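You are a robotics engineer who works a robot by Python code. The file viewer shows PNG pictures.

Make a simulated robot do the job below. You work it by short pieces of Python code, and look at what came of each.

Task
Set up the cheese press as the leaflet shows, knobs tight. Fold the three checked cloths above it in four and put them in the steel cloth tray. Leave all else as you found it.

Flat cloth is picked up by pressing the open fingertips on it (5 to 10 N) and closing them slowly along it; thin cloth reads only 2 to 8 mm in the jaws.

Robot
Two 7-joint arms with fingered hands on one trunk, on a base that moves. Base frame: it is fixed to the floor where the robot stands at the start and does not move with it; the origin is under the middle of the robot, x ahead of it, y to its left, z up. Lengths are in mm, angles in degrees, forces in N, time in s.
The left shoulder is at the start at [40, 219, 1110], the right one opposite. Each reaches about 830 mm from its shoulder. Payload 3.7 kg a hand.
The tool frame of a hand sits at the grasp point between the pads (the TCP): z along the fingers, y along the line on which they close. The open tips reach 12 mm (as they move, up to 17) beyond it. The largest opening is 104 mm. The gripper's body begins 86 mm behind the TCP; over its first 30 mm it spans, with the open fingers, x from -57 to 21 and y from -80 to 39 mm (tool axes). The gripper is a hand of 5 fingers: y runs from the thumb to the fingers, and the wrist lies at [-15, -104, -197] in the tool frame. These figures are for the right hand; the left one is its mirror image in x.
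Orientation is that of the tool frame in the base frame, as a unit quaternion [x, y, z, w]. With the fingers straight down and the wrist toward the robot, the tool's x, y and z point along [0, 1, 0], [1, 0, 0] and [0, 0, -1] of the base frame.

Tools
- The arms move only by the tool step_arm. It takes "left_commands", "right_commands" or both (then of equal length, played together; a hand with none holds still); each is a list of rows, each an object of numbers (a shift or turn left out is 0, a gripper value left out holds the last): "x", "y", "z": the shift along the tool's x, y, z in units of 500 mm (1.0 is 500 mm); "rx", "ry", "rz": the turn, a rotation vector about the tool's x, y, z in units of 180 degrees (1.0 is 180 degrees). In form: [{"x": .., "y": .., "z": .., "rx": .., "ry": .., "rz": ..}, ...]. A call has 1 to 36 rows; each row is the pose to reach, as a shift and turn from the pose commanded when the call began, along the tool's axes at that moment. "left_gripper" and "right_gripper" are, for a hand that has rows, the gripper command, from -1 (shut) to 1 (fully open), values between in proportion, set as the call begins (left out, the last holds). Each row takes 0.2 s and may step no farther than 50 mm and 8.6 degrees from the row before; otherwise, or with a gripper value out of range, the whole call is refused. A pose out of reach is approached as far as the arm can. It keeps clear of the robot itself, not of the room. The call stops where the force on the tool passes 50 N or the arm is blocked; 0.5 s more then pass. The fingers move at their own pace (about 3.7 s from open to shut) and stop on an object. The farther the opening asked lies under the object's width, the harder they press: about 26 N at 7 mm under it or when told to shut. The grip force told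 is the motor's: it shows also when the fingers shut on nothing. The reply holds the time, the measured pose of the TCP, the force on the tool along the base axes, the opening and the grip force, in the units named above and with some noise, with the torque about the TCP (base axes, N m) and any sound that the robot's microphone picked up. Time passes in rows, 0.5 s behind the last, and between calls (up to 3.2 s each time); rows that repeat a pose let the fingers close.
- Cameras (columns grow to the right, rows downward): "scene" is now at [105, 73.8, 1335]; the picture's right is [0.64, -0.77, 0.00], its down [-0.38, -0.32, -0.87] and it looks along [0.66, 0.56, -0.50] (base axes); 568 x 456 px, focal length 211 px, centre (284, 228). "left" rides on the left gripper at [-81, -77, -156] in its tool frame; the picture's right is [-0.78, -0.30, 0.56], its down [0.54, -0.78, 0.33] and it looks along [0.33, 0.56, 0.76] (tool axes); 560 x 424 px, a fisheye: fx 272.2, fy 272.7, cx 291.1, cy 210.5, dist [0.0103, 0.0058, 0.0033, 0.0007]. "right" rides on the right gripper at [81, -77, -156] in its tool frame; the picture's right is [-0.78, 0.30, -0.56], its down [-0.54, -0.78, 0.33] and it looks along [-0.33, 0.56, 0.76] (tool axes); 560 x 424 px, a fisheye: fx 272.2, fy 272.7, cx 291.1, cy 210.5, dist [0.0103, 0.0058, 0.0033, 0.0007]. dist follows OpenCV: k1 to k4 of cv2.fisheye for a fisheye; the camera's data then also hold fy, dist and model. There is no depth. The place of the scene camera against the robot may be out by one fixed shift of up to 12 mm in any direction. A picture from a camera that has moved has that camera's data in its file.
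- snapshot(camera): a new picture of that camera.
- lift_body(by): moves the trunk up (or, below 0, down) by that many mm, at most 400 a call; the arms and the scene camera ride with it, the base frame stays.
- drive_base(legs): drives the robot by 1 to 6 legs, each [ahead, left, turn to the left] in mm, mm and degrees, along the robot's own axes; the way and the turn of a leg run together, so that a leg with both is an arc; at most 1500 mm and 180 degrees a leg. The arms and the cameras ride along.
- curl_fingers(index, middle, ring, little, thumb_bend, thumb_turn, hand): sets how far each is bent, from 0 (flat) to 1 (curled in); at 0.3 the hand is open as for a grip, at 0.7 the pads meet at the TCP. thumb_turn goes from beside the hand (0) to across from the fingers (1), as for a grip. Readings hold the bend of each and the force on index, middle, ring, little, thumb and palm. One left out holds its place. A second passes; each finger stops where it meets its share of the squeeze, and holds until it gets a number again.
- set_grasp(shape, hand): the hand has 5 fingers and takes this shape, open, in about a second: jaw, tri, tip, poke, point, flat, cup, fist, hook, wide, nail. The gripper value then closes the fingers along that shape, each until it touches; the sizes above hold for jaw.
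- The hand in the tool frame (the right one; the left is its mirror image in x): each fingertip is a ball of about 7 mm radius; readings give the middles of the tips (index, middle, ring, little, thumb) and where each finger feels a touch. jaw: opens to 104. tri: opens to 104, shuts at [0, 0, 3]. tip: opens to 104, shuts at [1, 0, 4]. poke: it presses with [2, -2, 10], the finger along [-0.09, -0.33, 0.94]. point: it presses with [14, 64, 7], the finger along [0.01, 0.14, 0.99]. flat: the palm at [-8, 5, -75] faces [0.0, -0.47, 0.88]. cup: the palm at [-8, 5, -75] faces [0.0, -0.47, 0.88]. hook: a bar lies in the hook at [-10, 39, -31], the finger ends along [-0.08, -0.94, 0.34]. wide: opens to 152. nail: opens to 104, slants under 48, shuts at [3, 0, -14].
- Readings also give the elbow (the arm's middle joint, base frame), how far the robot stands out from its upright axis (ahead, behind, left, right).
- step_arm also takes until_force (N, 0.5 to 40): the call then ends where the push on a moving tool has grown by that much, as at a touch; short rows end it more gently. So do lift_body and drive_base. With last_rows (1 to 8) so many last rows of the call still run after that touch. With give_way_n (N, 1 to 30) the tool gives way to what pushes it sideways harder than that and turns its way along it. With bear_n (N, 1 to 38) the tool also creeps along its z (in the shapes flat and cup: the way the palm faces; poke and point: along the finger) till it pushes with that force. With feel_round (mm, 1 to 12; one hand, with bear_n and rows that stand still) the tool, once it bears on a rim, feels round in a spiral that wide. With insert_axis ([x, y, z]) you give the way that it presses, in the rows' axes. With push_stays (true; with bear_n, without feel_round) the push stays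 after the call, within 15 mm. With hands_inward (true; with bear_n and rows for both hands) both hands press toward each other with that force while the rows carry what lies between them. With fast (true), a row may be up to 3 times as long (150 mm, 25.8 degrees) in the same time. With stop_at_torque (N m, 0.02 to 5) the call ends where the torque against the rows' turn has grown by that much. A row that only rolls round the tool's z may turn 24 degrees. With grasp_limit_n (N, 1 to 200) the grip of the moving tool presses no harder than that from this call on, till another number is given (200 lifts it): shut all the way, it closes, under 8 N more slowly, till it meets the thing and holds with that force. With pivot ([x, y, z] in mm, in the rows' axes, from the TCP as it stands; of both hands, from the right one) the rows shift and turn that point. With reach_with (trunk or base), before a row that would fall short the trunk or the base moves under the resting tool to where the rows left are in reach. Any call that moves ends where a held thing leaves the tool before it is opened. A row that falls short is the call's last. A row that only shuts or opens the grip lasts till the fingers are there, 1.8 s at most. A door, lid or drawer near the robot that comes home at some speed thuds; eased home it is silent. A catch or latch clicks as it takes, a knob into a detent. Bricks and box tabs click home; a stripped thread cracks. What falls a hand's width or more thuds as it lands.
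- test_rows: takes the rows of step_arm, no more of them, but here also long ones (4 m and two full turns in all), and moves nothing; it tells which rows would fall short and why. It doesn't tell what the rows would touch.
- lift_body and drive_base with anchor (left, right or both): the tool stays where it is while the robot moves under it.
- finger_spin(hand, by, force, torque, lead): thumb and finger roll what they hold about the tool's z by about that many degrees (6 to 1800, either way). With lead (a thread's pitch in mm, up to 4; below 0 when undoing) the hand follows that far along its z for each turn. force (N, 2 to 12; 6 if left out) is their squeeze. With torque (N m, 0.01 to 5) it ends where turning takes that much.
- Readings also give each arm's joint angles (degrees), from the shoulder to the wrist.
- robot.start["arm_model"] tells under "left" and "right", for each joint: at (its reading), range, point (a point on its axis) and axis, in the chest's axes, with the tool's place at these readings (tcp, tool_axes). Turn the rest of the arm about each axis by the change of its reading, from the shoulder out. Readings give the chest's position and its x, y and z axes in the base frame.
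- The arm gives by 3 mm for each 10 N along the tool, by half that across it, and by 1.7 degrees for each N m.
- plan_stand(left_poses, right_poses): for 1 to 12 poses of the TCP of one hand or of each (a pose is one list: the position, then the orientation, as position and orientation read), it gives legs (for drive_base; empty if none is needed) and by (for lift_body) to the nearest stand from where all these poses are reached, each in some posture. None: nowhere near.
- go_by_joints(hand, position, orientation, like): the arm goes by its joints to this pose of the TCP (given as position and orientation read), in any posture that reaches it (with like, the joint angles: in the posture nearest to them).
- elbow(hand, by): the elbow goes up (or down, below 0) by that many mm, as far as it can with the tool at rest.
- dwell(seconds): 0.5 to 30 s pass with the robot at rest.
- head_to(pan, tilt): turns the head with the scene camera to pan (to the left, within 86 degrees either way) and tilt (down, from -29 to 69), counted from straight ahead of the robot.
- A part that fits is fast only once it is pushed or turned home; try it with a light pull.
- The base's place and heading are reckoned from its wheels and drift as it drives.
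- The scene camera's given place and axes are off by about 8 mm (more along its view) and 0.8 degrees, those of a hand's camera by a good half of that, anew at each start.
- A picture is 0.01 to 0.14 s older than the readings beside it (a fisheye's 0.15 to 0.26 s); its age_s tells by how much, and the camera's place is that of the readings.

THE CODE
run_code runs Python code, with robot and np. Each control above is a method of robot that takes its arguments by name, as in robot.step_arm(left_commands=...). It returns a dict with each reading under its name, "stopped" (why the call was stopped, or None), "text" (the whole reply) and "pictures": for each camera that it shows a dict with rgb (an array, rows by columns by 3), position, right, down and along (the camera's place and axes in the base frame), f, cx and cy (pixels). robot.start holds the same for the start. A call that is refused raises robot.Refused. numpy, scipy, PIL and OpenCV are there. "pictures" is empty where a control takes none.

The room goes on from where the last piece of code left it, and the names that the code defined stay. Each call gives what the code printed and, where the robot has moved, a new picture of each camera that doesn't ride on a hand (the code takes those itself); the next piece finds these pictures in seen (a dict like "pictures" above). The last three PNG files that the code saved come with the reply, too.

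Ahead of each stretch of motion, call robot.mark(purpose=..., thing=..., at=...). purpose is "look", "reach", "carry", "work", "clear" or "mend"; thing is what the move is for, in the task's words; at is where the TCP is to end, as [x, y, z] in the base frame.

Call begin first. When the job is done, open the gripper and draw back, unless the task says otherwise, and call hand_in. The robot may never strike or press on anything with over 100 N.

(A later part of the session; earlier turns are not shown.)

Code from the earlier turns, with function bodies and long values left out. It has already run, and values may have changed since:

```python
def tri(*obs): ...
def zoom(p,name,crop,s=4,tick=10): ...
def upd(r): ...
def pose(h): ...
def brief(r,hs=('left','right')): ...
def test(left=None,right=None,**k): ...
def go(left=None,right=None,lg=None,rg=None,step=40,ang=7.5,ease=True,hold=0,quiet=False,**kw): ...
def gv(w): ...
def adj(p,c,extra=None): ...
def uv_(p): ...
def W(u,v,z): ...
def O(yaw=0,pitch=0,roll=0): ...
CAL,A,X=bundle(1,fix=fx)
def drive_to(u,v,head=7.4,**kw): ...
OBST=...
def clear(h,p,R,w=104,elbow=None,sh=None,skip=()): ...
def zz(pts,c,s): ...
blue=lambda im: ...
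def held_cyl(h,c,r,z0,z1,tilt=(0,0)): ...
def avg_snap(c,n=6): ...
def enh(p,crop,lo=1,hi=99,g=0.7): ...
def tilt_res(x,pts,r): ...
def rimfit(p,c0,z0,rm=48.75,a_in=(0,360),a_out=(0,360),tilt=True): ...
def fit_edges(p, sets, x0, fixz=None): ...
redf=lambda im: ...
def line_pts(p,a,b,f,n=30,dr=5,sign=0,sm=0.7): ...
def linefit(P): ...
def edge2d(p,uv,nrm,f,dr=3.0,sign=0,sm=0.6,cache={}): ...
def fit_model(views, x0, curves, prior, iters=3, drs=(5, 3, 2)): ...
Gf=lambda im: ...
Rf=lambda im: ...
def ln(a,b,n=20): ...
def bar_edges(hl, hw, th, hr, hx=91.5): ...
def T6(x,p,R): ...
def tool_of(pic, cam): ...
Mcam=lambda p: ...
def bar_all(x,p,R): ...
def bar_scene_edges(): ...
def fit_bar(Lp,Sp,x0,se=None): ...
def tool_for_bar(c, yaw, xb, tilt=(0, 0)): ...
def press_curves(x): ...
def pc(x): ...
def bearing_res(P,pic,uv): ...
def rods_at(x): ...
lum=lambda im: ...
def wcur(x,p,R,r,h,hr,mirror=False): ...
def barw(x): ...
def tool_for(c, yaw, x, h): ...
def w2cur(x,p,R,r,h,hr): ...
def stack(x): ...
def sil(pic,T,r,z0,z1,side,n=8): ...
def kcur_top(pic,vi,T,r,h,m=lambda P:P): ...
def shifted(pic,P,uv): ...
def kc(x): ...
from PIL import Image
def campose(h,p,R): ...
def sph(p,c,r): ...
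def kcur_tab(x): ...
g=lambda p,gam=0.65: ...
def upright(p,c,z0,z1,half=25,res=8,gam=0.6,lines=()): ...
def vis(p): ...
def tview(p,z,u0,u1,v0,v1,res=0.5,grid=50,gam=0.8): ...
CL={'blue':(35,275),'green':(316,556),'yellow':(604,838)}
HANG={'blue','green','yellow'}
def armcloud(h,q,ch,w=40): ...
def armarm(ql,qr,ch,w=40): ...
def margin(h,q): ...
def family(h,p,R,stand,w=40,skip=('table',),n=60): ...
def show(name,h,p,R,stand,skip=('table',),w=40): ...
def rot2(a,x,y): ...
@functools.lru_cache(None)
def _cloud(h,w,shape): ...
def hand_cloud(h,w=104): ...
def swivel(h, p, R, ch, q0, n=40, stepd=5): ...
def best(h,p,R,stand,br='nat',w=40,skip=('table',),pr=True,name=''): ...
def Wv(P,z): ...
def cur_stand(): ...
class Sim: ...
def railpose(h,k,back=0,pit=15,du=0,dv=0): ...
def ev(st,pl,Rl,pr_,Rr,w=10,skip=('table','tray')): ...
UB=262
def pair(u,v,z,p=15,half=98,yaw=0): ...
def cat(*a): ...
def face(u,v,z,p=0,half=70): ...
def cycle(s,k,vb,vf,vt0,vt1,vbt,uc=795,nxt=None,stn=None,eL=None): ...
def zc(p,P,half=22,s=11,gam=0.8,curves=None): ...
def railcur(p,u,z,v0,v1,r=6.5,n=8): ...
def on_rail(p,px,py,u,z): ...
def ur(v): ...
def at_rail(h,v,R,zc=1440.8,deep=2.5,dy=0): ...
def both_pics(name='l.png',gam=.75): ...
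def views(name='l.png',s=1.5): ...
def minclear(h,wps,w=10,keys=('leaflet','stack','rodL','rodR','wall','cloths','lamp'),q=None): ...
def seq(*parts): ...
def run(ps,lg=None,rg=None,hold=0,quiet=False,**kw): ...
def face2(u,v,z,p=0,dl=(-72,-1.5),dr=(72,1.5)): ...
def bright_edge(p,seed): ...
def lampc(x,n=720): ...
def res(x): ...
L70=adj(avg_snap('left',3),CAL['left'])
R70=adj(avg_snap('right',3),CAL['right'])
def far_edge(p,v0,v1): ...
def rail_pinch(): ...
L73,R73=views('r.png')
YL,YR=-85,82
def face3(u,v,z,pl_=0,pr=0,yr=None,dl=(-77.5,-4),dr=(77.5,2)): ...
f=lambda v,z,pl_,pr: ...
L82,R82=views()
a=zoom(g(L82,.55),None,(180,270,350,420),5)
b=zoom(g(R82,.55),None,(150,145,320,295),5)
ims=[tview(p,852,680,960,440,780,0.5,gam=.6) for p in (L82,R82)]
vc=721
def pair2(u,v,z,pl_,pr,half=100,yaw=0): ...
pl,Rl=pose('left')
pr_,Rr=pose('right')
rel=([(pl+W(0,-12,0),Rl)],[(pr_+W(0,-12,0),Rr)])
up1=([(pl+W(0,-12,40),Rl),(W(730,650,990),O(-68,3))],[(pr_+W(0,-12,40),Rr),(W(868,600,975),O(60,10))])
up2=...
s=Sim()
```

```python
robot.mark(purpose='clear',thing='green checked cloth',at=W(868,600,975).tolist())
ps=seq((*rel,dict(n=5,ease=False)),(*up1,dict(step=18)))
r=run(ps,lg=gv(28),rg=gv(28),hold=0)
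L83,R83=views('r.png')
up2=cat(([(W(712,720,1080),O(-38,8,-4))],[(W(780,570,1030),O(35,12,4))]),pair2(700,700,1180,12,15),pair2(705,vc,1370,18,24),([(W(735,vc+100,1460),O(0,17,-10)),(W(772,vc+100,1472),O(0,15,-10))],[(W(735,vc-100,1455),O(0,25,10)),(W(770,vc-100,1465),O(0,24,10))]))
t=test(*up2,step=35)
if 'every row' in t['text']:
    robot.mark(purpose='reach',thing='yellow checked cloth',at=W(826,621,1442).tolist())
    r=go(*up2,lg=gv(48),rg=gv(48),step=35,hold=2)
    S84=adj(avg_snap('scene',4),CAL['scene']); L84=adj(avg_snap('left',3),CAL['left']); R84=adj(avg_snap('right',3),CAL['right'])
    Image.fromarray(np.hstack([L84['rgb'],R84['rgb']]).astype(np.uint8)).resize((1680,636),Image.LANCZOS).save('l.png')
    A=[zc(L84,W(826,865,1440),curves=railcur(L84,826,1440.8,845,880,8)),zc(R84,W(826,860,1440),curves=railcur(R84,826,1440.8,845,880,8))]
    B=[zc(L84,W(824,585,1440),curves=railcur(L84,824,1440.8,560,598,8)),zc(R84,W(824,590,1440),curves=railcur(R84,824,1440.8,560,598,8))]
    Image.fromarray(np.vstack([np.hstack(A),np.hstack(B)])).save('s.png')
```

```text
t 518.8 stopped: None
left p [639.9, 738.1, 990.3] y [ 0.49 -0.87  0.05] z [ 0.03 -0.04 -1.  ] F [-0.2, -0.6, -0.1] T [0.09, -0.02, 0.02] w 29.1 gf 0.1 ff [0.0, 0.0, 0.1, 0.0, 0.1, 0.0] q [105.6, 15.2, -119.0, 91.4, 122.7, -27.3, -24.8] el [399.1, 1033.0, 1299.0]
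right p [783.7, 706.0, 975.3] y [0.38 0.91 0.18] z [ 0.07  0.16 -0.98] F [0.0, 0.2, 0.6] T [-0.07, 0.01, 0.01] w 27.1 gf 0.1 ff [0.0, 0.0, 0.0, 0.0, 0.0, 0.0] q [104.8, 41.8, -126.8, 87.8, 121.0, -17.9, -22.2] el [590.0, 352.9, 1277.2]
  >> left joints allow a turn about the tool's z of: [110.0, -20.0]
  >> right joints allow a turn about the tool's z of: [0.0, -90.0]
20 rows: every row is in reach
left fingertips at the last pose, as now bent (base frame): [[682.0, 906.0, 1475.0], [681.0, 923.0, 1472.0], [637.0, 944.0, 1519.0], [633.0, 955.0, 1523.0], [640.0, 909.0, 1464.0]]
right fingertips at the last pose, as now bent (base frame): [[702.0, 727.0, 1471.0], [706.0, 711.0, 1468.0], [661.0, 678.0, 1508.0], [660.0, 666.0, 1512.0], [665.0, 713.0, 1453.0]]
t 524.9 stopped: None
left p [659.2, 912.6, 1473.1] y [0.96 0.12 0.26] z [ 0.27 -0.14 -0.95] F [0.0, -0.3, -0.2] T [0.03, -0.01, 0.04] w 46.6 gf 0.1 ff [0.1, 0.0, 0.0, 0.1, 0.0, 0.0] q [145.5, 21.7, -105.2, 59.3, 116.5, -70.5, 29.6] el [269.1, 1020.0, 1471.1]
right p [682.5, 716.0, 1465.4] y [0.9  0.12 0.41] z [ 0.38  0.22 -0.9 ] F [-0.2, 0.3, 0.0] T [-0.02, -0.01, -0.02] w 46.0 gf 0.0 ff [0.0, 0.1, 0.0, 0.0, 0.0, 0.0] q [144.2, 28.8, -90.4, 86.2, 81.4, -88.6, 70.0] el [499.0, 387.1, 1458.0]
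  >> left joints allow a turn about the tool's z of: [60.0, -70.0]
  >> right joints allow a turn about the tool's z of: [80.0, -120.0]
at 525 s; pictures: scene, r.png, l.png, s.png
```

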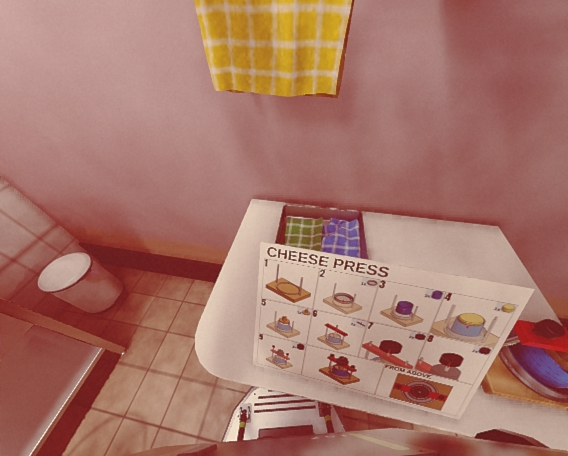

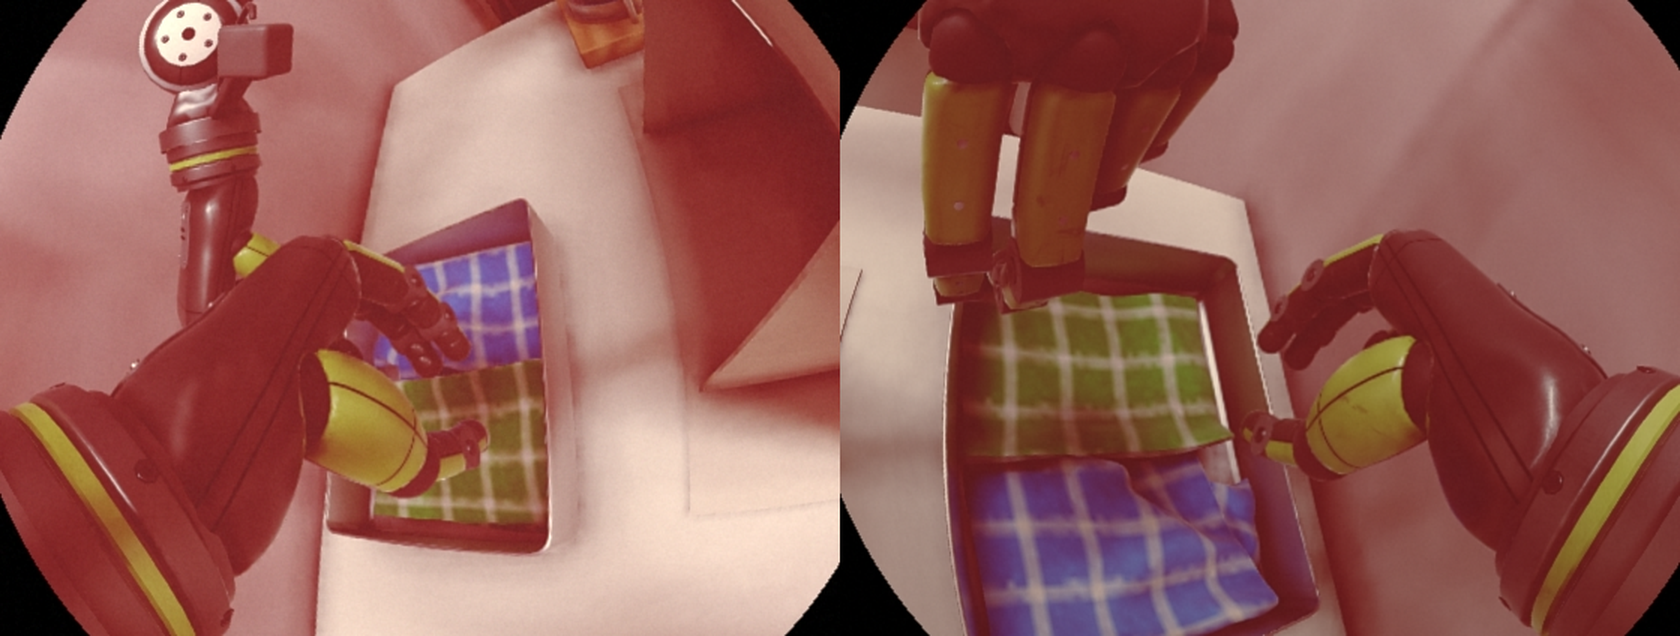

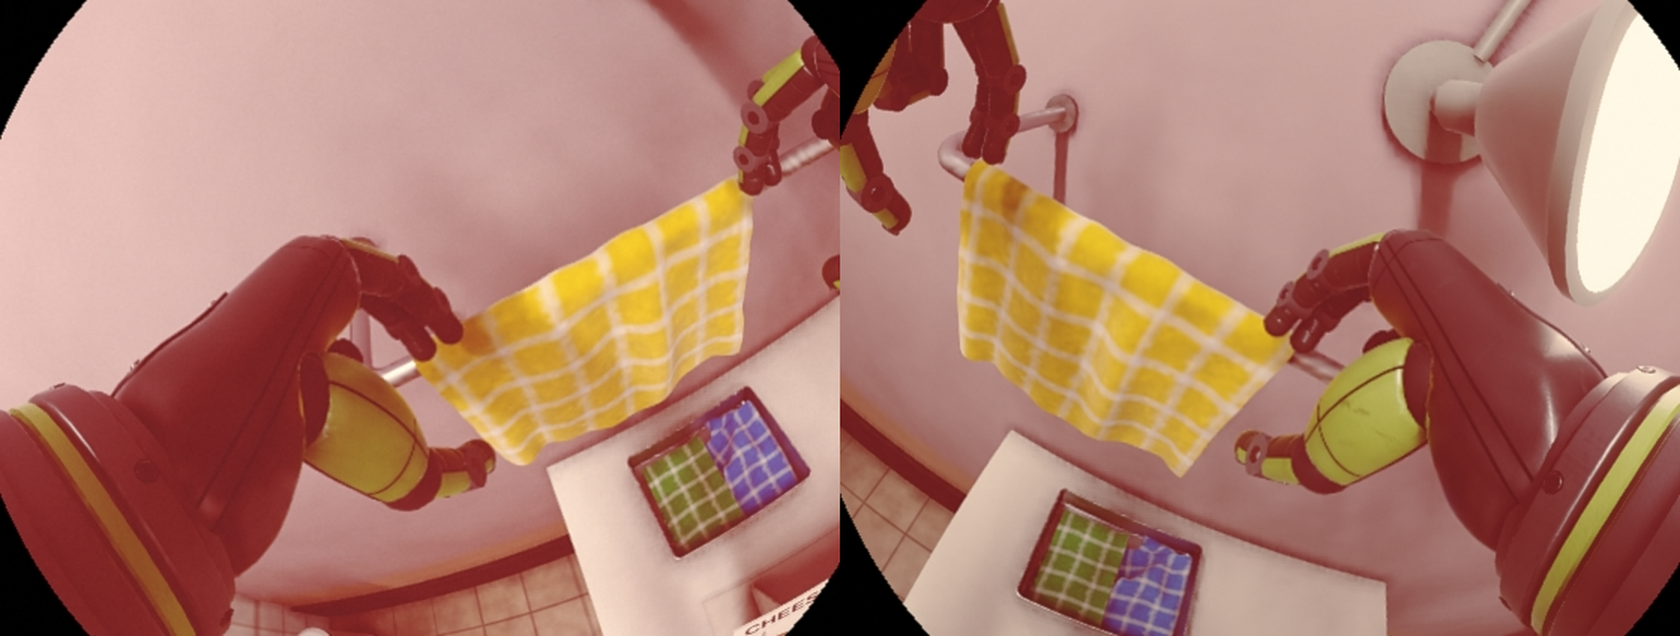

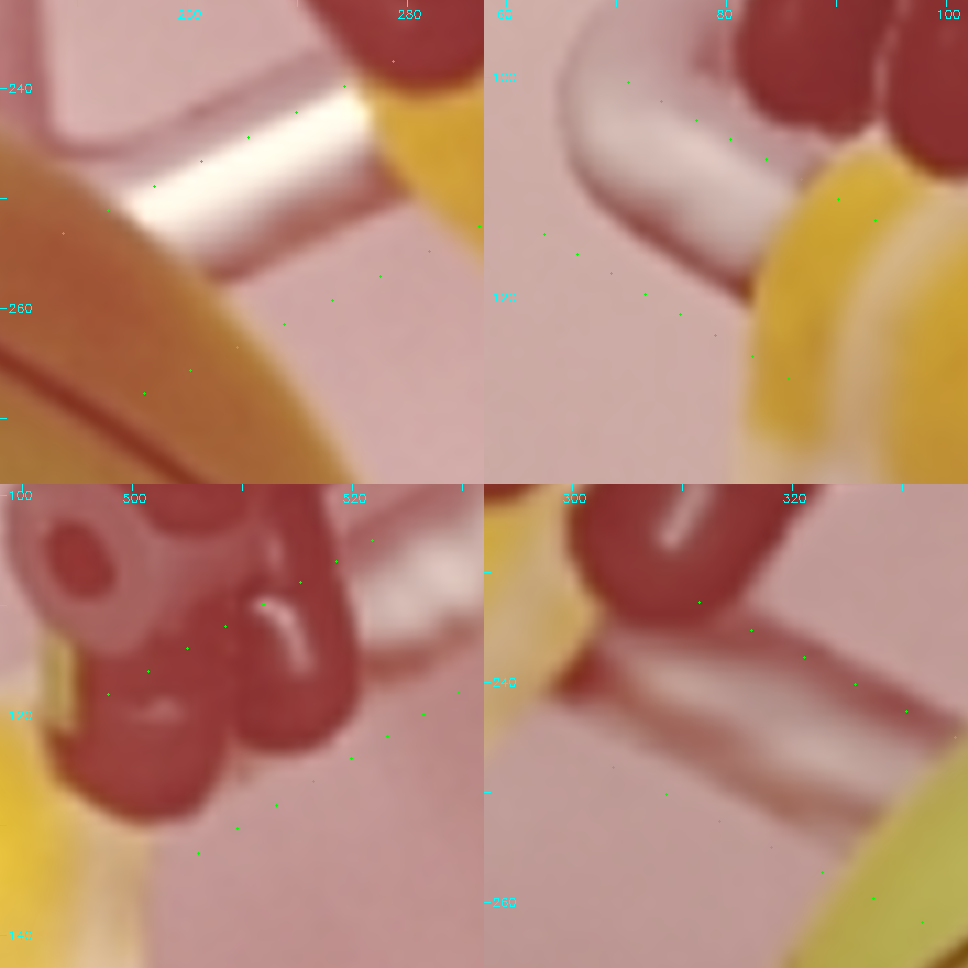

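```python
vL=on_rail(L84,276.5,242,826,1447); vR=on_rail(R84,301,236,823,1446); print(vL,on_rail(R84,86,111,826,1447),vR)
ur=lambda v:829+(v-590)*0.0135
RL=O(-0.8,15,-10); RR=O(-0.8,24,10)
pl=W(ur(vL-20),vL-20,1440.3)-RL.apply([0,0,1.5]); pr_=W(ur(vR+20),vR+20,1440.6)-RR.apply([0,-1.5,2])
wl=[(pl+O(0,15).apply([0,0,-1])*22,RL),(pl,RL)]; wr=[(pr_+O(0,24).apply([0,0,-1])*20,RR),(pr_,RR)]
s=Sim(); s.w=48; s.move('in',wl,wr,skip=('rail','cloths'))
r=go(left=wl,right=wr,step=11,hold=1)
L85,R85=both_pics('r.png')
```

```text
847.6 852.2 606.8
in: err0.002 aa46
    L q[137, 17, -105, 49, 116, -67, 23] el1449 mg26 j6>67 {}
    R q[138, 27, -93, 80, 77, -82, 67] el1442 mg27 j6>82 {'lamp': 19}
t 527.9 stopped: None
left p [720.2, 928.5, 1440.9] y [0.96 0.11 0.25] z [ 0.27 -0.14 -0.95] F [0.0, -0.3, 0.1] T [0.04, 0.02, 0.03] w 46.6 gf 0.1 ff [0.1, 0.0, 0.0, 0.1, 0.0, 0.0] q [136.8, 16.4, -103.7, 48.2, 114.7, -67.7, 23.0] el [316.8, 1007.0, 1447.0]
right p [743.2, 727.5, 1441.3] y [0.91 0.11 0.4 ] z [ 0.37  0.22 -0.9 ] F [-0.4, -0.2, 0.5] T [0.0, 0.03, 0.02] w 46.0 gf 0.1 ff [0.1, 0.0, 0.0, 0.1, 0.0, 0.0] q [138.8, 27.4, -93.5, 79.9, 77.9, -82.3, 66.8] el [519.2, 402.0, 1442.1]
  >> left joints allow a turn about the tool's z of: [40.0, -50.0]
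  >> right joints allow a turn about the tool's z of: [80.0, -110.0]
at 528 s; pictures: scene, r.png
```

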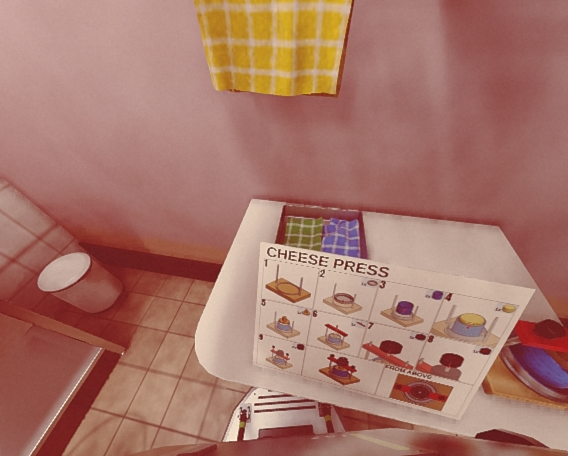

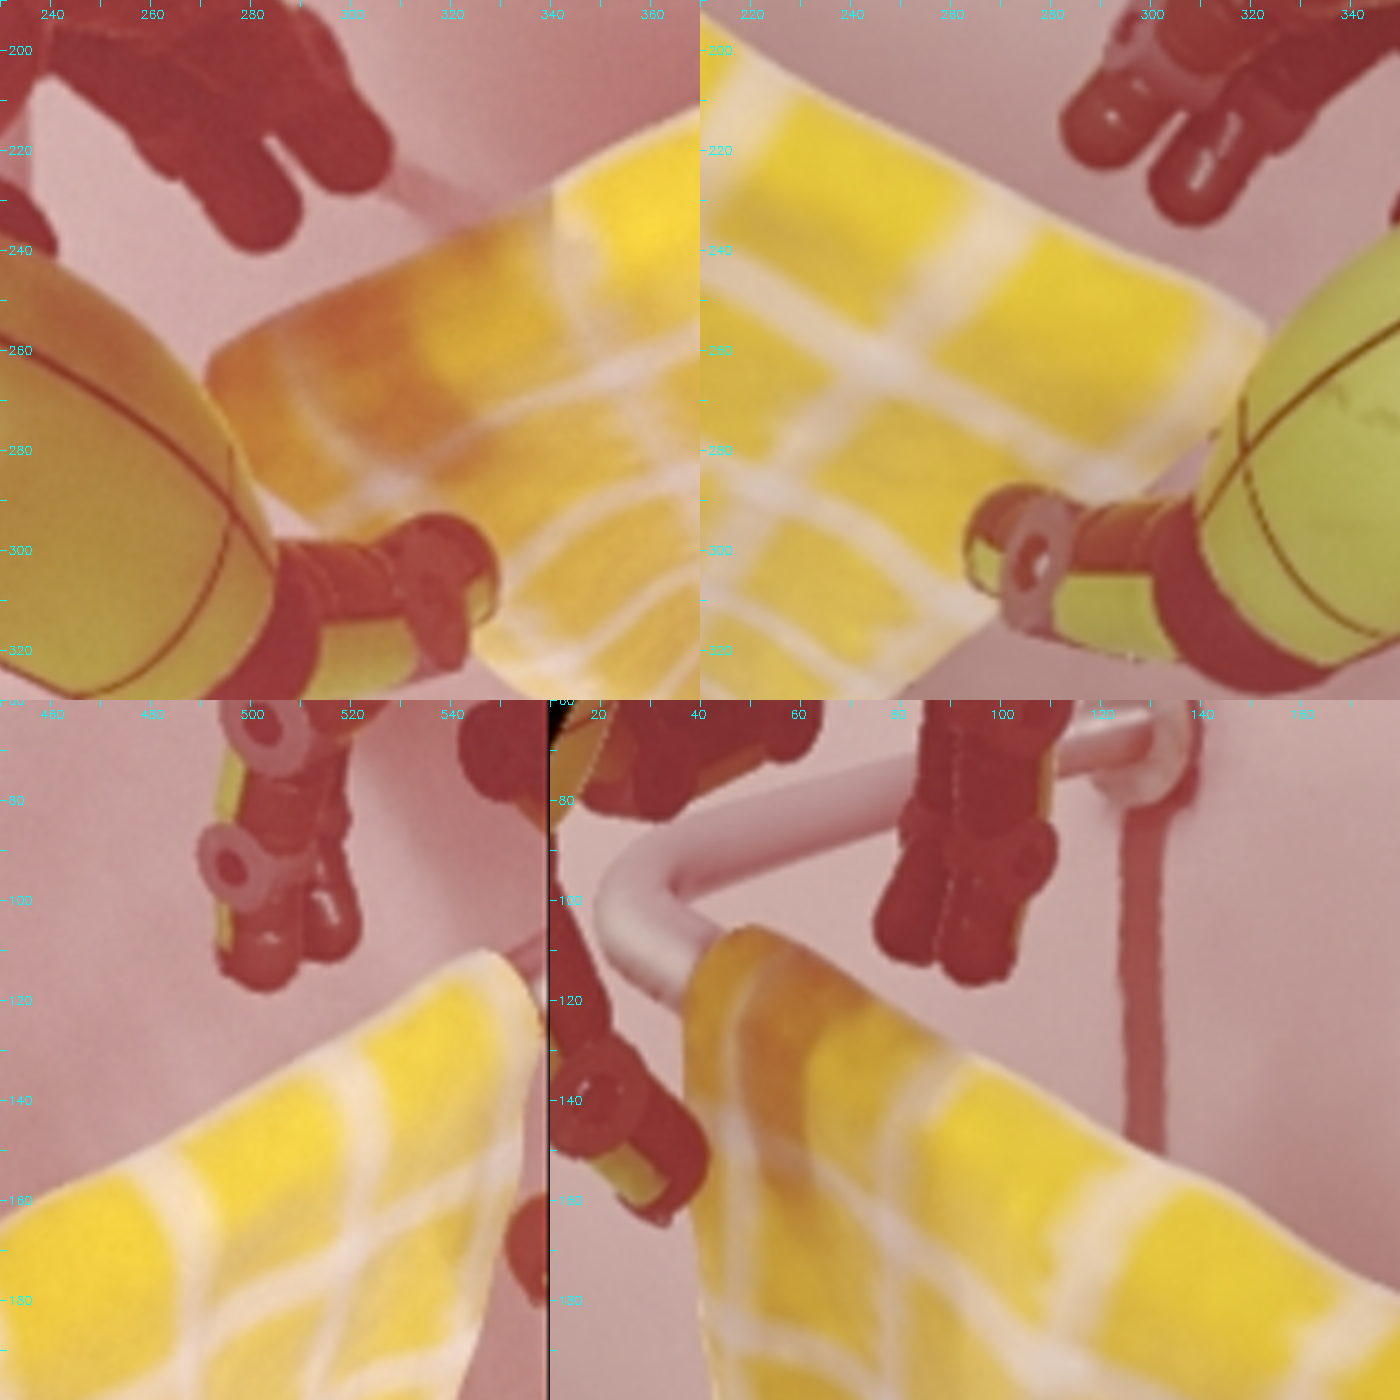

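```python
import inspect
print(UB, YL, YR, HANG)
L,R=views('l.png')
print([np.round(uv_(pose(h)[0]),1) for h in ('left','right')])
```

```text
262 -85 82 {'yellow'}
[array([ 833.8,  828. , 1440.9]), array([ 830.7,  625.7, 1441.3])]
at 528 s; pictures: l.png
```

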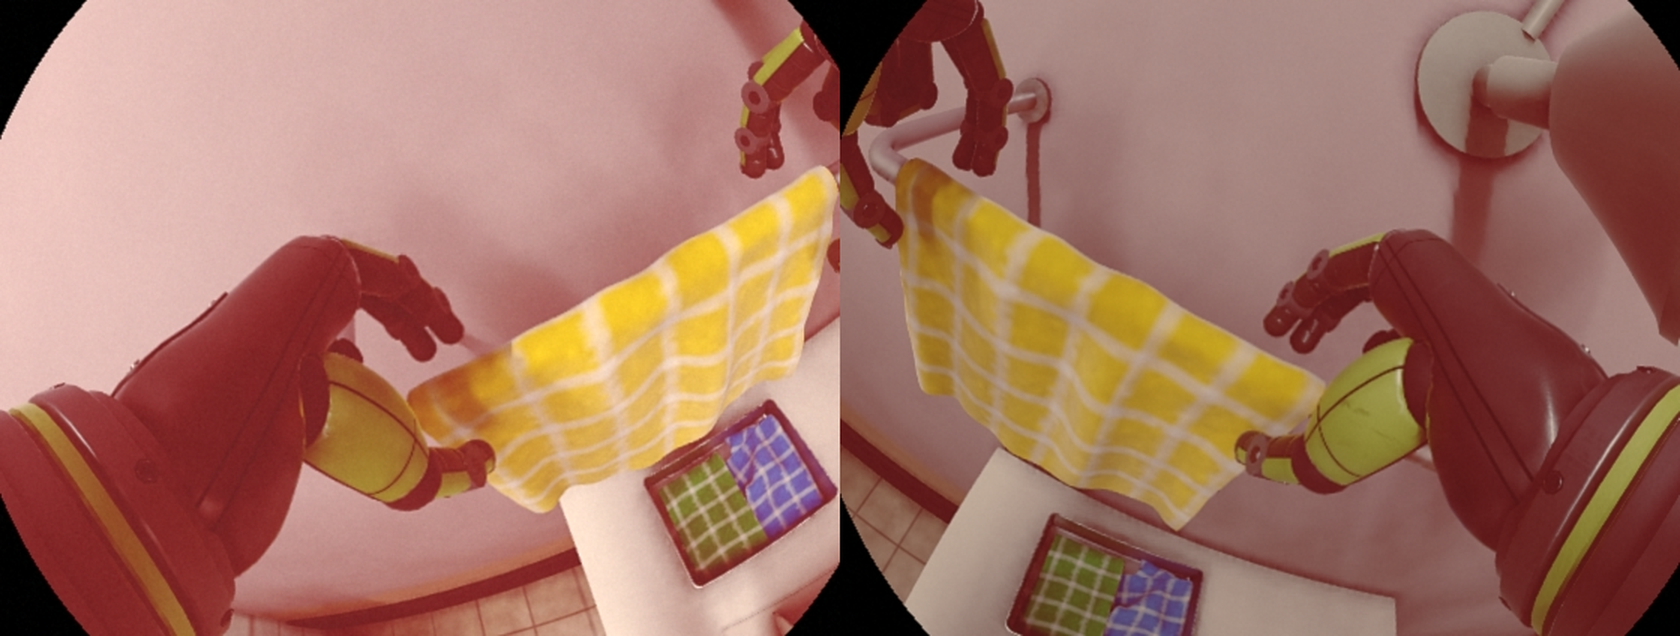

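```python
robot.mark(purpose='reach',thing='yellow checked cloth',at=[float(x) for x in pose('right')[0]])
rail_pinch()
robot.mark(purpose='carry',thing='yellow checked cloth',at=[float(x) for x in W(824,626,1462)])
rows=[{'z':-1.8*i/500} for i in range(1,14)]
r=upd(robot.step_arm(left_commands=rows,right_commands=rows)); brief(r,('left','right'))
print(r['left_fingertips'],r['right_fingertips'])
L,R=views('l.png')
```

```text
t 531.2 stopped: None
left p [720.9, 928.3, 1442.4] y [0.96 0.11 0.26] z [ 0.27 -0.14 -0.95] F [2.5, -0.3, 3.1] T [0.05, 0.01, 0.02] w 8.6 gf 12.2 ff [0.7, 0.0, 0.0, 0.0, 3.0, 0.1] q [137.0, 16.4, -103.7, 48.1, 114.7, -67.7, 23.0] el [316.1, 1006.9, 1446.9]
right p [744.5, 727.6, 1442.9] y [0.91 0.11 0.4 ] z [ 0.37  0.22 -0.9 ] F [2.2, 1.2, 3.0] T [-0.05, -0.03, -0.01] w 10.1 gf 11.7 ff [1.4, 0.1, 0.0, 0.0, 0.6, 0.1] q [138.9, 27.3, -93.5, 79.6, 77.9, -82.3, 66.6] el [518.1, 403.0, 1442.8]
  >> left joints allow a turn about the tool's z of: [40.0, -50.0]
  >> right joints allow a turn about the tool's z of: [80.0, -110.0]
[[-9.1, 12.0, 4.8], [8.9, 13.1, 5.1], [24.3, -6.0, -63.8], [37.9, -6.1, -70.4], [1.6, -16.0, 3.9]] [[8.9, 13.7, 5.0], [-9.0, 16.3, 5.2], [-24.2, -3.9, -64.2], [-36.9, -5.2, -69.8], [-0.3, -14.8, 4.3]]
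t 534.3 stopped: None
left p [713.3, 931.5, 1463.0] y [0.96 0.11 0.26] z [ 0.27 -0.14 -0.95] F [-0.1, -0.6, -0.1] T [0.01, -0.02, 0.01] w 3.5 gf 12.0 ff [0.0, 0.0, 0.0, 0.1, 0.0, 0.0] q [138.3, 14.2, -104.4, 42.2, 117.5, -70.6, 19.5] el [317.0, 994.0, 1454.9]
right p [734.5, 723.4, 1463.3] y [0.91 0.11 0.4 ] z [ 0.37  0.22 -0.9 ] F [-0.5, 0.6, 0.4] T [-0.01, 0.01, -0.02] w 6.3 gf 12.1 ff [0.0, 0.1, 0.0, 0.0, 0.0, 0.1] q [140.4, 26.3, -92.1, 77.0, 79.2, -84.3, 64.4] el [512.0, 404.9, 1450.0]
  >> left joints allow a turn about the tool's z of: [30.0, -40.0]
  >> right joints allow a turn about the tool's z of: [70.0, -100.0]
[[-8.9, 6.2, 4.5], [8.8, 8.2, 3.7], [25.2, -4.7, -65.6], [37.9, -6.1, -70.4], [-0.1, -5.4, 1.4]] [[9.0, 9.2, 4.1], [-8.5, 8.4, 2.9], [-24.2, -3.9, -64.2], [-36.9, -5.2, -69.8], [0.3, -5.2, 0.9]]
at 534 s; pictures: scene, l.png
```

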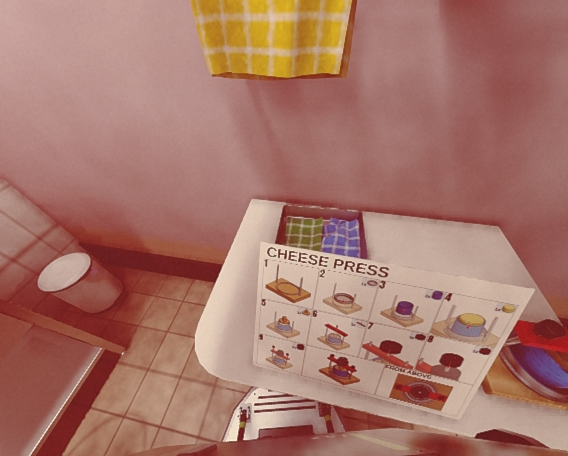

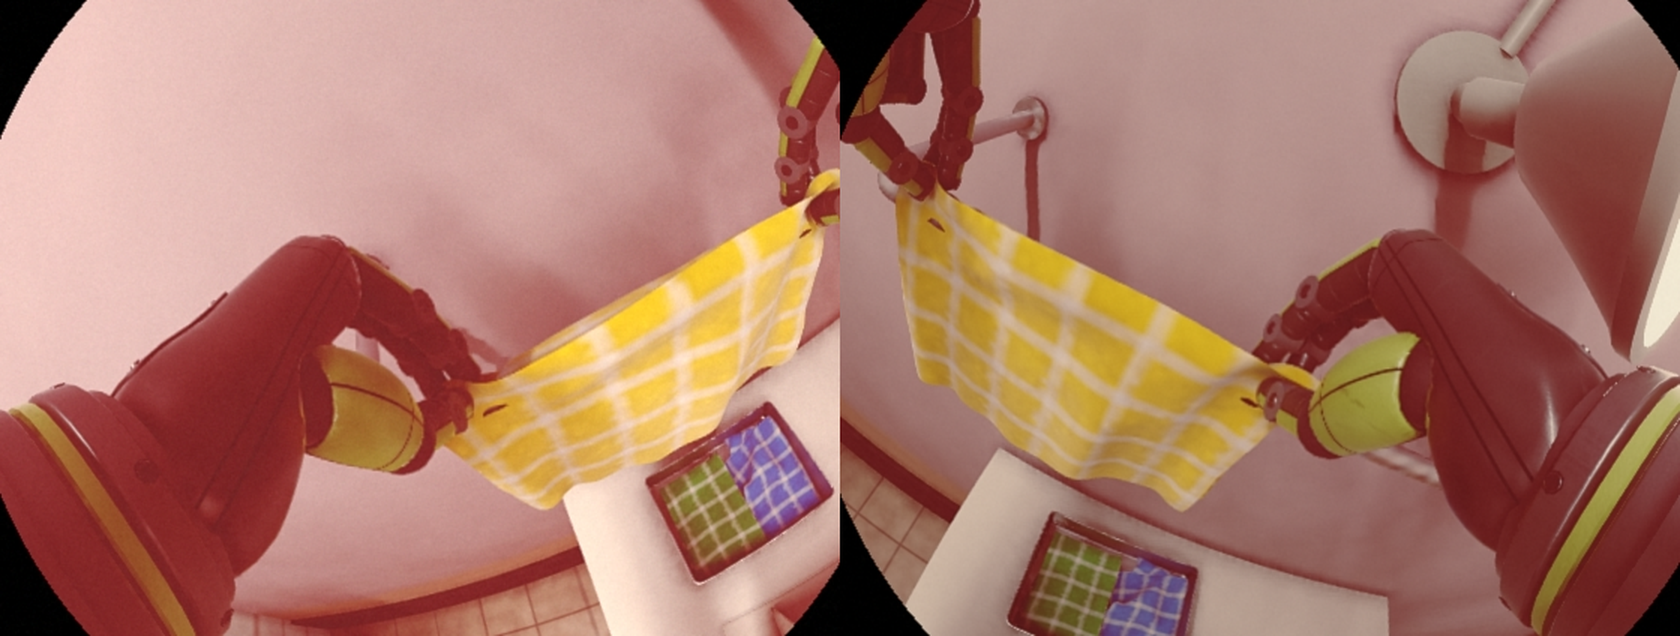

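```python
HANG.discard('yellow')
print([np.round(uv_(pose(h)[0]),1) for h in ('left','right')])
```

```text
[array([ 827.3,  831.9, 1463. ]), array([ 821.6,  622.8, 1463.3])]
at 534 s; pictures: none, as the robot has not moved
```

```python
vc=727.3; hf=104
def pulloff(): return cat(pair2(770,vc+2,1474,17,27,hf),pair2(700,vc,1500,17,22,hf),pair2(650,vc,1490,15,16,hf-1,yaw=5),pair2(680,vc-20,1330,8,8,hf-2,yaw=10),pair2(690,vc-40,1270,5,5,hf-2,yaw=13))
s=Sim(); s.w=6
for nm,w in (('a',pair2(770,vc+2,1474,17,27,hf)),('b',pair2(700,vc,1500,17,22,hf)),('c',pair2(650,vc,1490,15,16,hf-1,yaw=5)),('d',pair2(680,vc-20,1330,8,8,hf-2,yaw=10)),('e',pair2(690,vc-40,1270,5,5,hf-2,yaw=13))):
    s.move(nm,*w)
s.drive('dr',UB,240,7.4)
print([np.round(uv_(s.pose(h)[0])) for h in ('left','right')])
vf=175; half=101
s.move('f',*pair(688,vf-5,1170,2,half)); s.move('g',*pair(688,vf,1065,0,half))
s.move('lay',*cat(pair(706,vf,1020,0,half),pair(794,vf,935,0,half),pair(865,vf,868,0,half)))
print(np.linalg.norm(pose('left')[0]-pose('right')[0]))
```

```text
a: err0.002 aa54
    L q[146, 25, -106, 63, 115, -68, 30] el1467 mg24 j6>68 {'rail': 5}
    R q[145, 28, -91, 87, 79, -88, 71] el1460 mg25 j6>85 {'lamp': 15, 'rail': 3}
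b: err0.001 aa50
    L q[154, 31, -105, 72, 117, -73, 34] el1477 mg16 j6>69 {'rail': 40}
    R q[151, 26, -86, 84, 89, -97, 71] el1481 mg18 j6>89 {'lamp': 28, 'rail': 41}
c: err0.001 aa47
    L q[161, 35, -106, 83, 117, -78, 45] el1479 mg9 j6>74 {}
    R q[151, 27, -83, 86, 97, -100, 71] el1481 mg15 j6>97 {}
d: err0.001 aa45
    L q[156, 38, -114, 108, 107, -65, 67] el1459 mg9 j6>65 {}
    R q[136, 41, -87, 111, 94, -88, 77] el1406 mg16 j6>88 {}
e: err0.001 aa45
    L q[153, 34, -118, 114, 102, -61, 79] el1463 mg15 j6>61 {}
    R q[130, 48, -89, 117, 91, -82, 74] el1369 mg27 j6>82 {}
dr: err0.000 aa45
    L q[153, 34, -118, 114, 102, -61, 79] el1463 mg17 j6>61 {}
    R q[130, 48, -89, 117, 91, -82, 74] el1369 mg27 j6>82 {}
[array([ 692.,  313., 1270.]), array([ 692.,  109., 1270.])]
f: err0.001 aa43
    L q[145, 25, -122, 121, 89, -53, 98] el1461 mg18 j6>53 {}
    R q[121, 59, -96, 128, 81, -75, 75] el1314 mg16 j6>75 {}
g: err0.001 aa43
    L q[134, 22, -130, 126, 68, -49, 116] el1423 mg17 j6>49 {}
    R q[109, 60, -104, 132, 64, -67, 83] el1276 mg12 j6>67 {}
lay: err0.002 aa43
    L q[98, 8, -140, 76, 57, -28, 106] el1256 mg7 j6>28 {'leaflet': 34, 'table': 7}
    R q[84, 36, -112, 82, 53, -37, 74] el1188 mg12 j6>37 {'table': 7}
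209.17729322275878
at 534 s; pictures: none, as the robot has not moved
```

```python
robot.mark(purpose='carry',thing='yellow checked cloth',at=[float(x) for x in pair2(690,vc-40,1270,5,5,101,yaw=13)[1][0][0]])
wl,wr=cat(pair2(770,vc+2,1474,17,27,103),pair2(700,vc,1500,17,22,102),pair2(650,vc,1490,15,16,101,yaw=5),pair2(680,vc-20,1330,8,8,101,yaw=10),pair2(690,vc-40,1270,5,5,101,yaw=13))
r=go(wl,wr,step=24,hold=1)
L,R=views('l.png')
```

```text
t 538.9 stopped: None
left p [559.9, 863.7, 1269.8] y [0.93 0.35 0.08] z [ 0.14 -0.14 -0.98] F [0.2, -0.4, 0.1] T [0.05, 0.06, 0.03] w 3.5 gf 12.2 ff [0.0, 0.0, 0.1, 0.1, 0.1, 0.0] q [142.4, 36.9, -104.6, 113.7, 96.2, -71.0, 81.0] el [233.9, 1087.1, 1430.9]
right p [629.9, 676.1, 1269.5] y [0.94 0.34 0.09] z [ 0.02  0.19 -0.98] F [-0.4, 0.0, 0.3] T [-0.01, -0.01, 0.0] w 6.2 gf 11.8 ff [0.0, 0.1, 0.1, 0.0, 0.0, 0.1] q [129.8, 48.3, -89.3, 116.7, 90.5, -82.4, 74.7] el [534.1, 305.8, 1368.9]
  >> left joints allow a turn about the tool's z of: [180.0, -140.0]
  >> right joints allow a turn about the tool's z of: [140.0, -170.0]
at 539 s; pictures: scene, l.png
```

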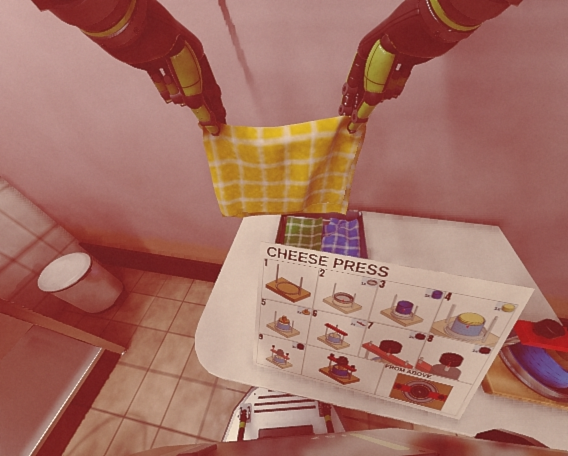

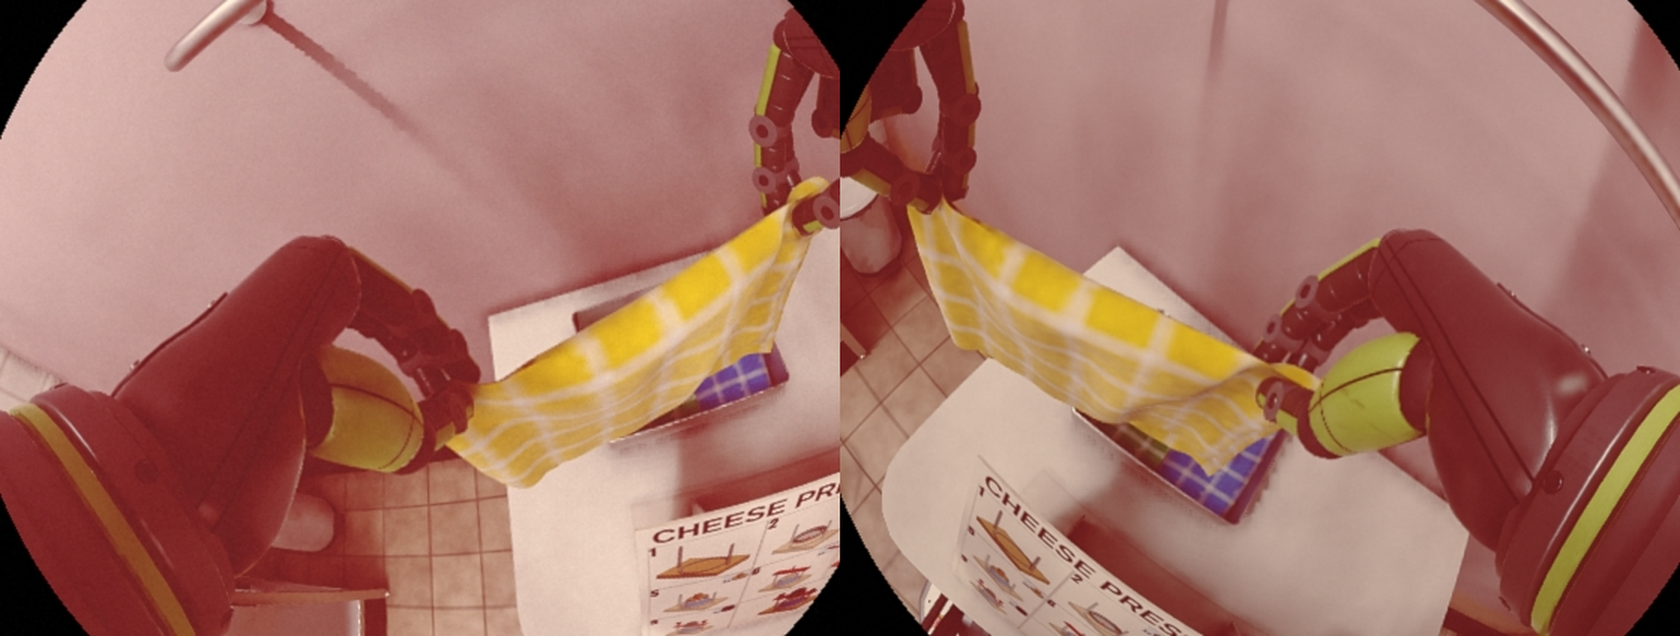

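```python
s=Sim(); s.w=6
s.drive('dr',UB,240,7.4)
print([np.round(uv_(s.pose(h)[0])) for h in ('left','right')])
vf=175; half=101
s.move('f',*pair(688,vf+10,1170,2,half)); s.move('g',*pair(688,vf,1065,0,half))
s.move('lay',*cat(pair(706,vf,1020,0,half),pair(794,vf,935,0,half),pair(865,vf,868,0,half)))
uc=798
s.w=48
s.move('rel',*pair(885,vf,866,0,half))
s.move('hover',*cat(pair(890,vf,888,0,half),([(W(uc+55,vf+80,925),O(-25,0,-5))],[(W(uc+85,vf-75,925),O(25,0,5))]),face(uc,vf,915,0,74)))
print(OBST.keys() if isinstance(OBST,dict) else OBST)
```

```text
dr: err0.000 aa41
    L q[142, 37, -105, 114, 96, -71, 81] el1432 mg28 j6>71 {}
    R q[130, 48, -89, 117, 90, -82, 75] el1368 mg27 j6>82 {}
[array([ 692.,  308., 1272.]), array([ 692.,  108., 1271.])]
f: err0.001 aa41
    L q[135, 33, -111, 122, 84, -65, 96] el1414 mg22 j6>65 {}
    R q[121, 56, -96, 127, 81, -75, 78] el1320 mg17 j6>75 {}
g: err0.001 aa43
    L q[123, 28, -118, 126, 66, -61, 110] el1374 mg18 j6>61 {}
    R q[109, 60, -104, 132, 64, -67, 83] el1276 mg12 j6>67 {}
lay: err0.002 aa43
    L q[93, 14, -128, 76, 55, -35, 97] el1227 mg18 j6>35 {'leaflet': 34, 'table': 8}
    R q[84, 36, -112, 82, 53, -37, 74] el1187 mg12 j6>37 {'table': 7}
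rel: err0.001 aa43
    L q[92, 11, -129, 70, 61, -32, 91] el1221 mg18 j6>32 {'table': 5}
    R q[84, 33, -112, 75, 58, -34, 69] el1186 mg35 j6>34 {'table': 5}
hover: err0.002 aa36
    L q[89, 16, -110, 85, 108, -35, -28] el1214 mg18 j6>22 {'leaflet': 43, 'table': 19}
    R q[79, 15, -89, 42, 118, -62, -66] el1162 mg34 j6>33 {'wall': 42, 'table': 18}
dict_keys(['leaflet', 'leafback', 'rodL', 'rodR', 'wall', 'table', 'base', 'cloths', 'tray', 'stack', 'bar', 'lamp', 'rail'])
at 539 s; pictures: none, as the robot has not moved
```

```python
robot.mark(purpose='carry',thing='yellow checked cloth',at=[float(x) for x in pair(688,vf,1065,0,half)[1][0][0]])
drive_to(UB,240,7.4)
print([np.round(uv_(pose(h)[0])) for h in ('left','right')])
wl,wr=cat(pair(688,vf+10,1170,2,half),pair(688,vf,1065,0,half))
print(minclear('left',wl),minclear('right',wr))
r=go(wl,wr,step=25,hold=1)
L,R=views('l.png')
```

```text
drive [ -39.8 -374.8  -13. ] None (array([267.9, 237. ]), 7.2)
[array([ 697.,  307., 1270.]), array([ 696.,  106., 1269.])]
{'leaflet': 66, 'stack': 146, 'rodL': 116, 'rodR': 250, 'wall': 254, 'cloths': 931, 'lamp': 238} {'leaflet': 192, 'stack': 83, 'rodL': 164, 'rodR': 110, 'wall': 256, 'cloths': 931, 'lamp': 385}
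t 545.3 stopped: None
left p [647.5, 362.8, 1065.5] y [0.99 0.13 0.01] z [ 0.03 -0.17 -0.99] F [0.0, -0.6, -0.2] T [0.06, 0.0, 0.03] w 3.5 gf 12.2 ff [0.1, 0.0, 0.1, 0.1, 0.0, 0.1] q [123.4, 28.5, -118.0, 127.1, 65.4, -61.5, 110.8] el [468.0, 658.9, 1374.0]
right p [672.4, 162.4, 1064.9] y [0.99 0.13 0.  ] z [-0.02  0.18 -0.98] F [-0.4, 0.1, 0.3] T [-0.03, -0.03, -0.01] w 6.2 gf 12.0 ff [0.0, 0.0, 0.1, 0.0, 0.0, 0.0] q [108.7, 60.0, -103.4, 133.0, 64.1, -67.5, 83.1] el [495.9, -183.1, 1276.1]
  >> left joints allow a turn about the tool's z of: [50.0, -130.0]
  >> right joints allow a turn about the tool's z of: [130.0, -230.0]
at 545 s; pictures: scene, l.png
```

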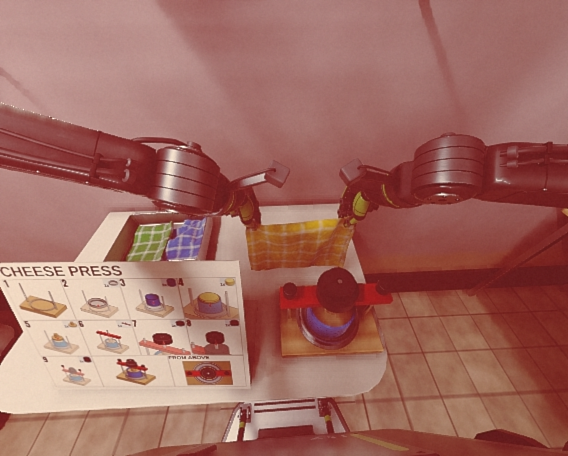

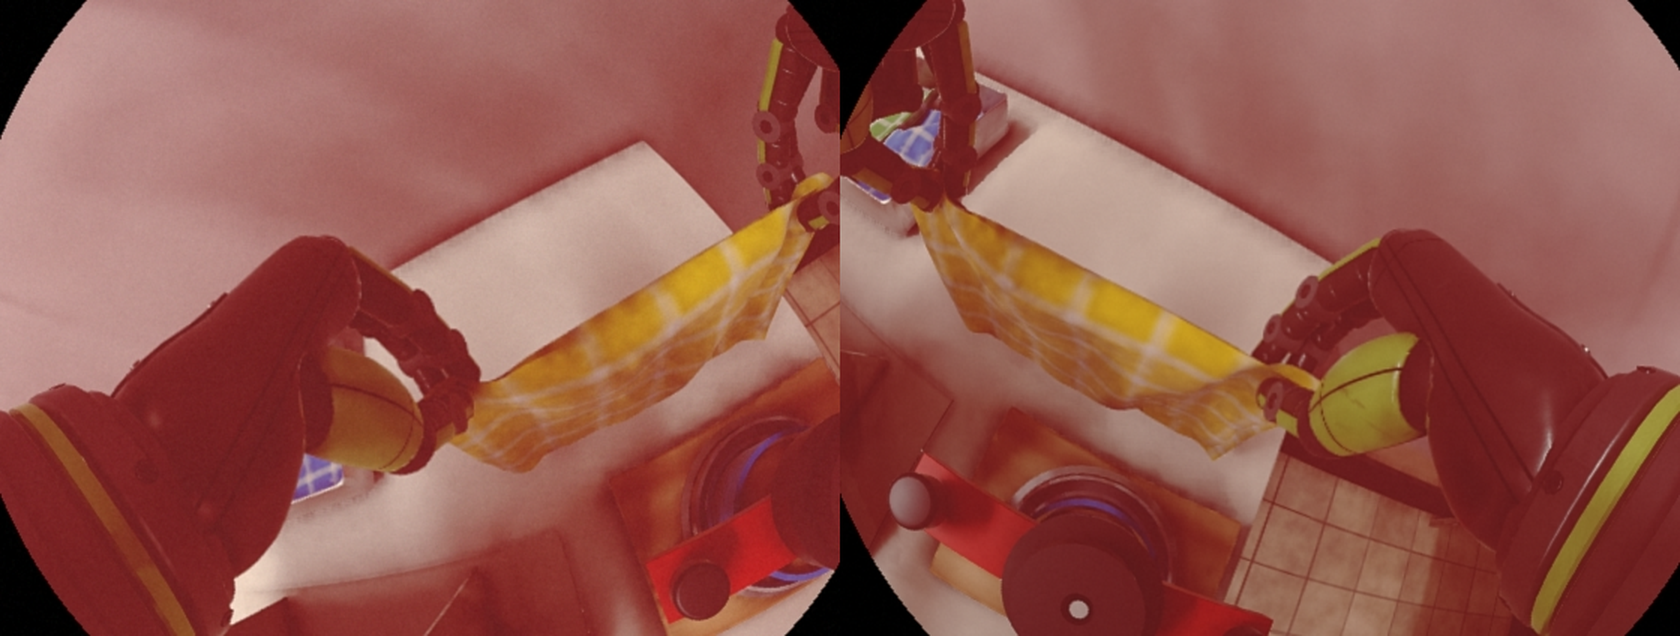

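```python
wl,wr=cat(pair(706,vf,1020,0,half),pair(794,vf,935,0,half),pair(865,vf,868,0,half))
print(minclear('left',wl),minclear('right',wr))
robot.mark(purpose='work',thing='yellow checked cloth',at=[float(x) for x in wr[-1][0]])
r=go(wl,wr,step=16,hold=1)
L,R=views('l.png')
Image.fromarray(np.hstack([tview(L,846,640,990,0,350,0.65),tview(R,846,640,990,0,350,0.65)])).save('t.png')
```

```text
{'leaflet': 34, 'stack': 118, 'rodL': 117, 'rodR': 212, 'wall': 79, 'cloths': 931, 'lamp': 243} {'leaflet': 172, 'stack': 82, 'rodL': 147, 'rodR': 99, 'wall': 79, 'cloths': 931, 'lamp': 513}
t 549.5 stopped: None
left p [821.6, 384.6, 866.6] y [ 0.99  0.13 -0.01] z [ 0.02 -0.18 -0.98] F [-0.1, -0.2, 0.1] T [0.05, 0.0, 0.01] w 3.5 gf 11.7 ff [0.1, 0.0, 0.1, 0.1, 0.0, 0.0] q [90.8, 16.2, -124.0, 78.1, 52.7, -38.2, 95.5] el [539.9, 604.0, 1217.1]
right p [848.8, 183.7, 868.4] y [0.99 0.12 0.  ] z [-0.02  0.17 -0.99] F [-0.2, 0.2, 0.3] T [-0.03, 0.0, 0.0] w 6.2 gf 12.0 ff [0.1, 0.0, 0.0, 0.0, 0.1, 0.0] q [83.6, 37.0, -110.7, 83.3, 51.9, -37.8, 74.3] el [579.2, -82.9, 1187.1]
  >> left joints allow a turn about the tool's z of: [30.0, -80.0]
  >> right joints allow a turn about the tool's z of: [100.0, -20.0]
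at 549 s; pictures: scene, l.png, t.png
```

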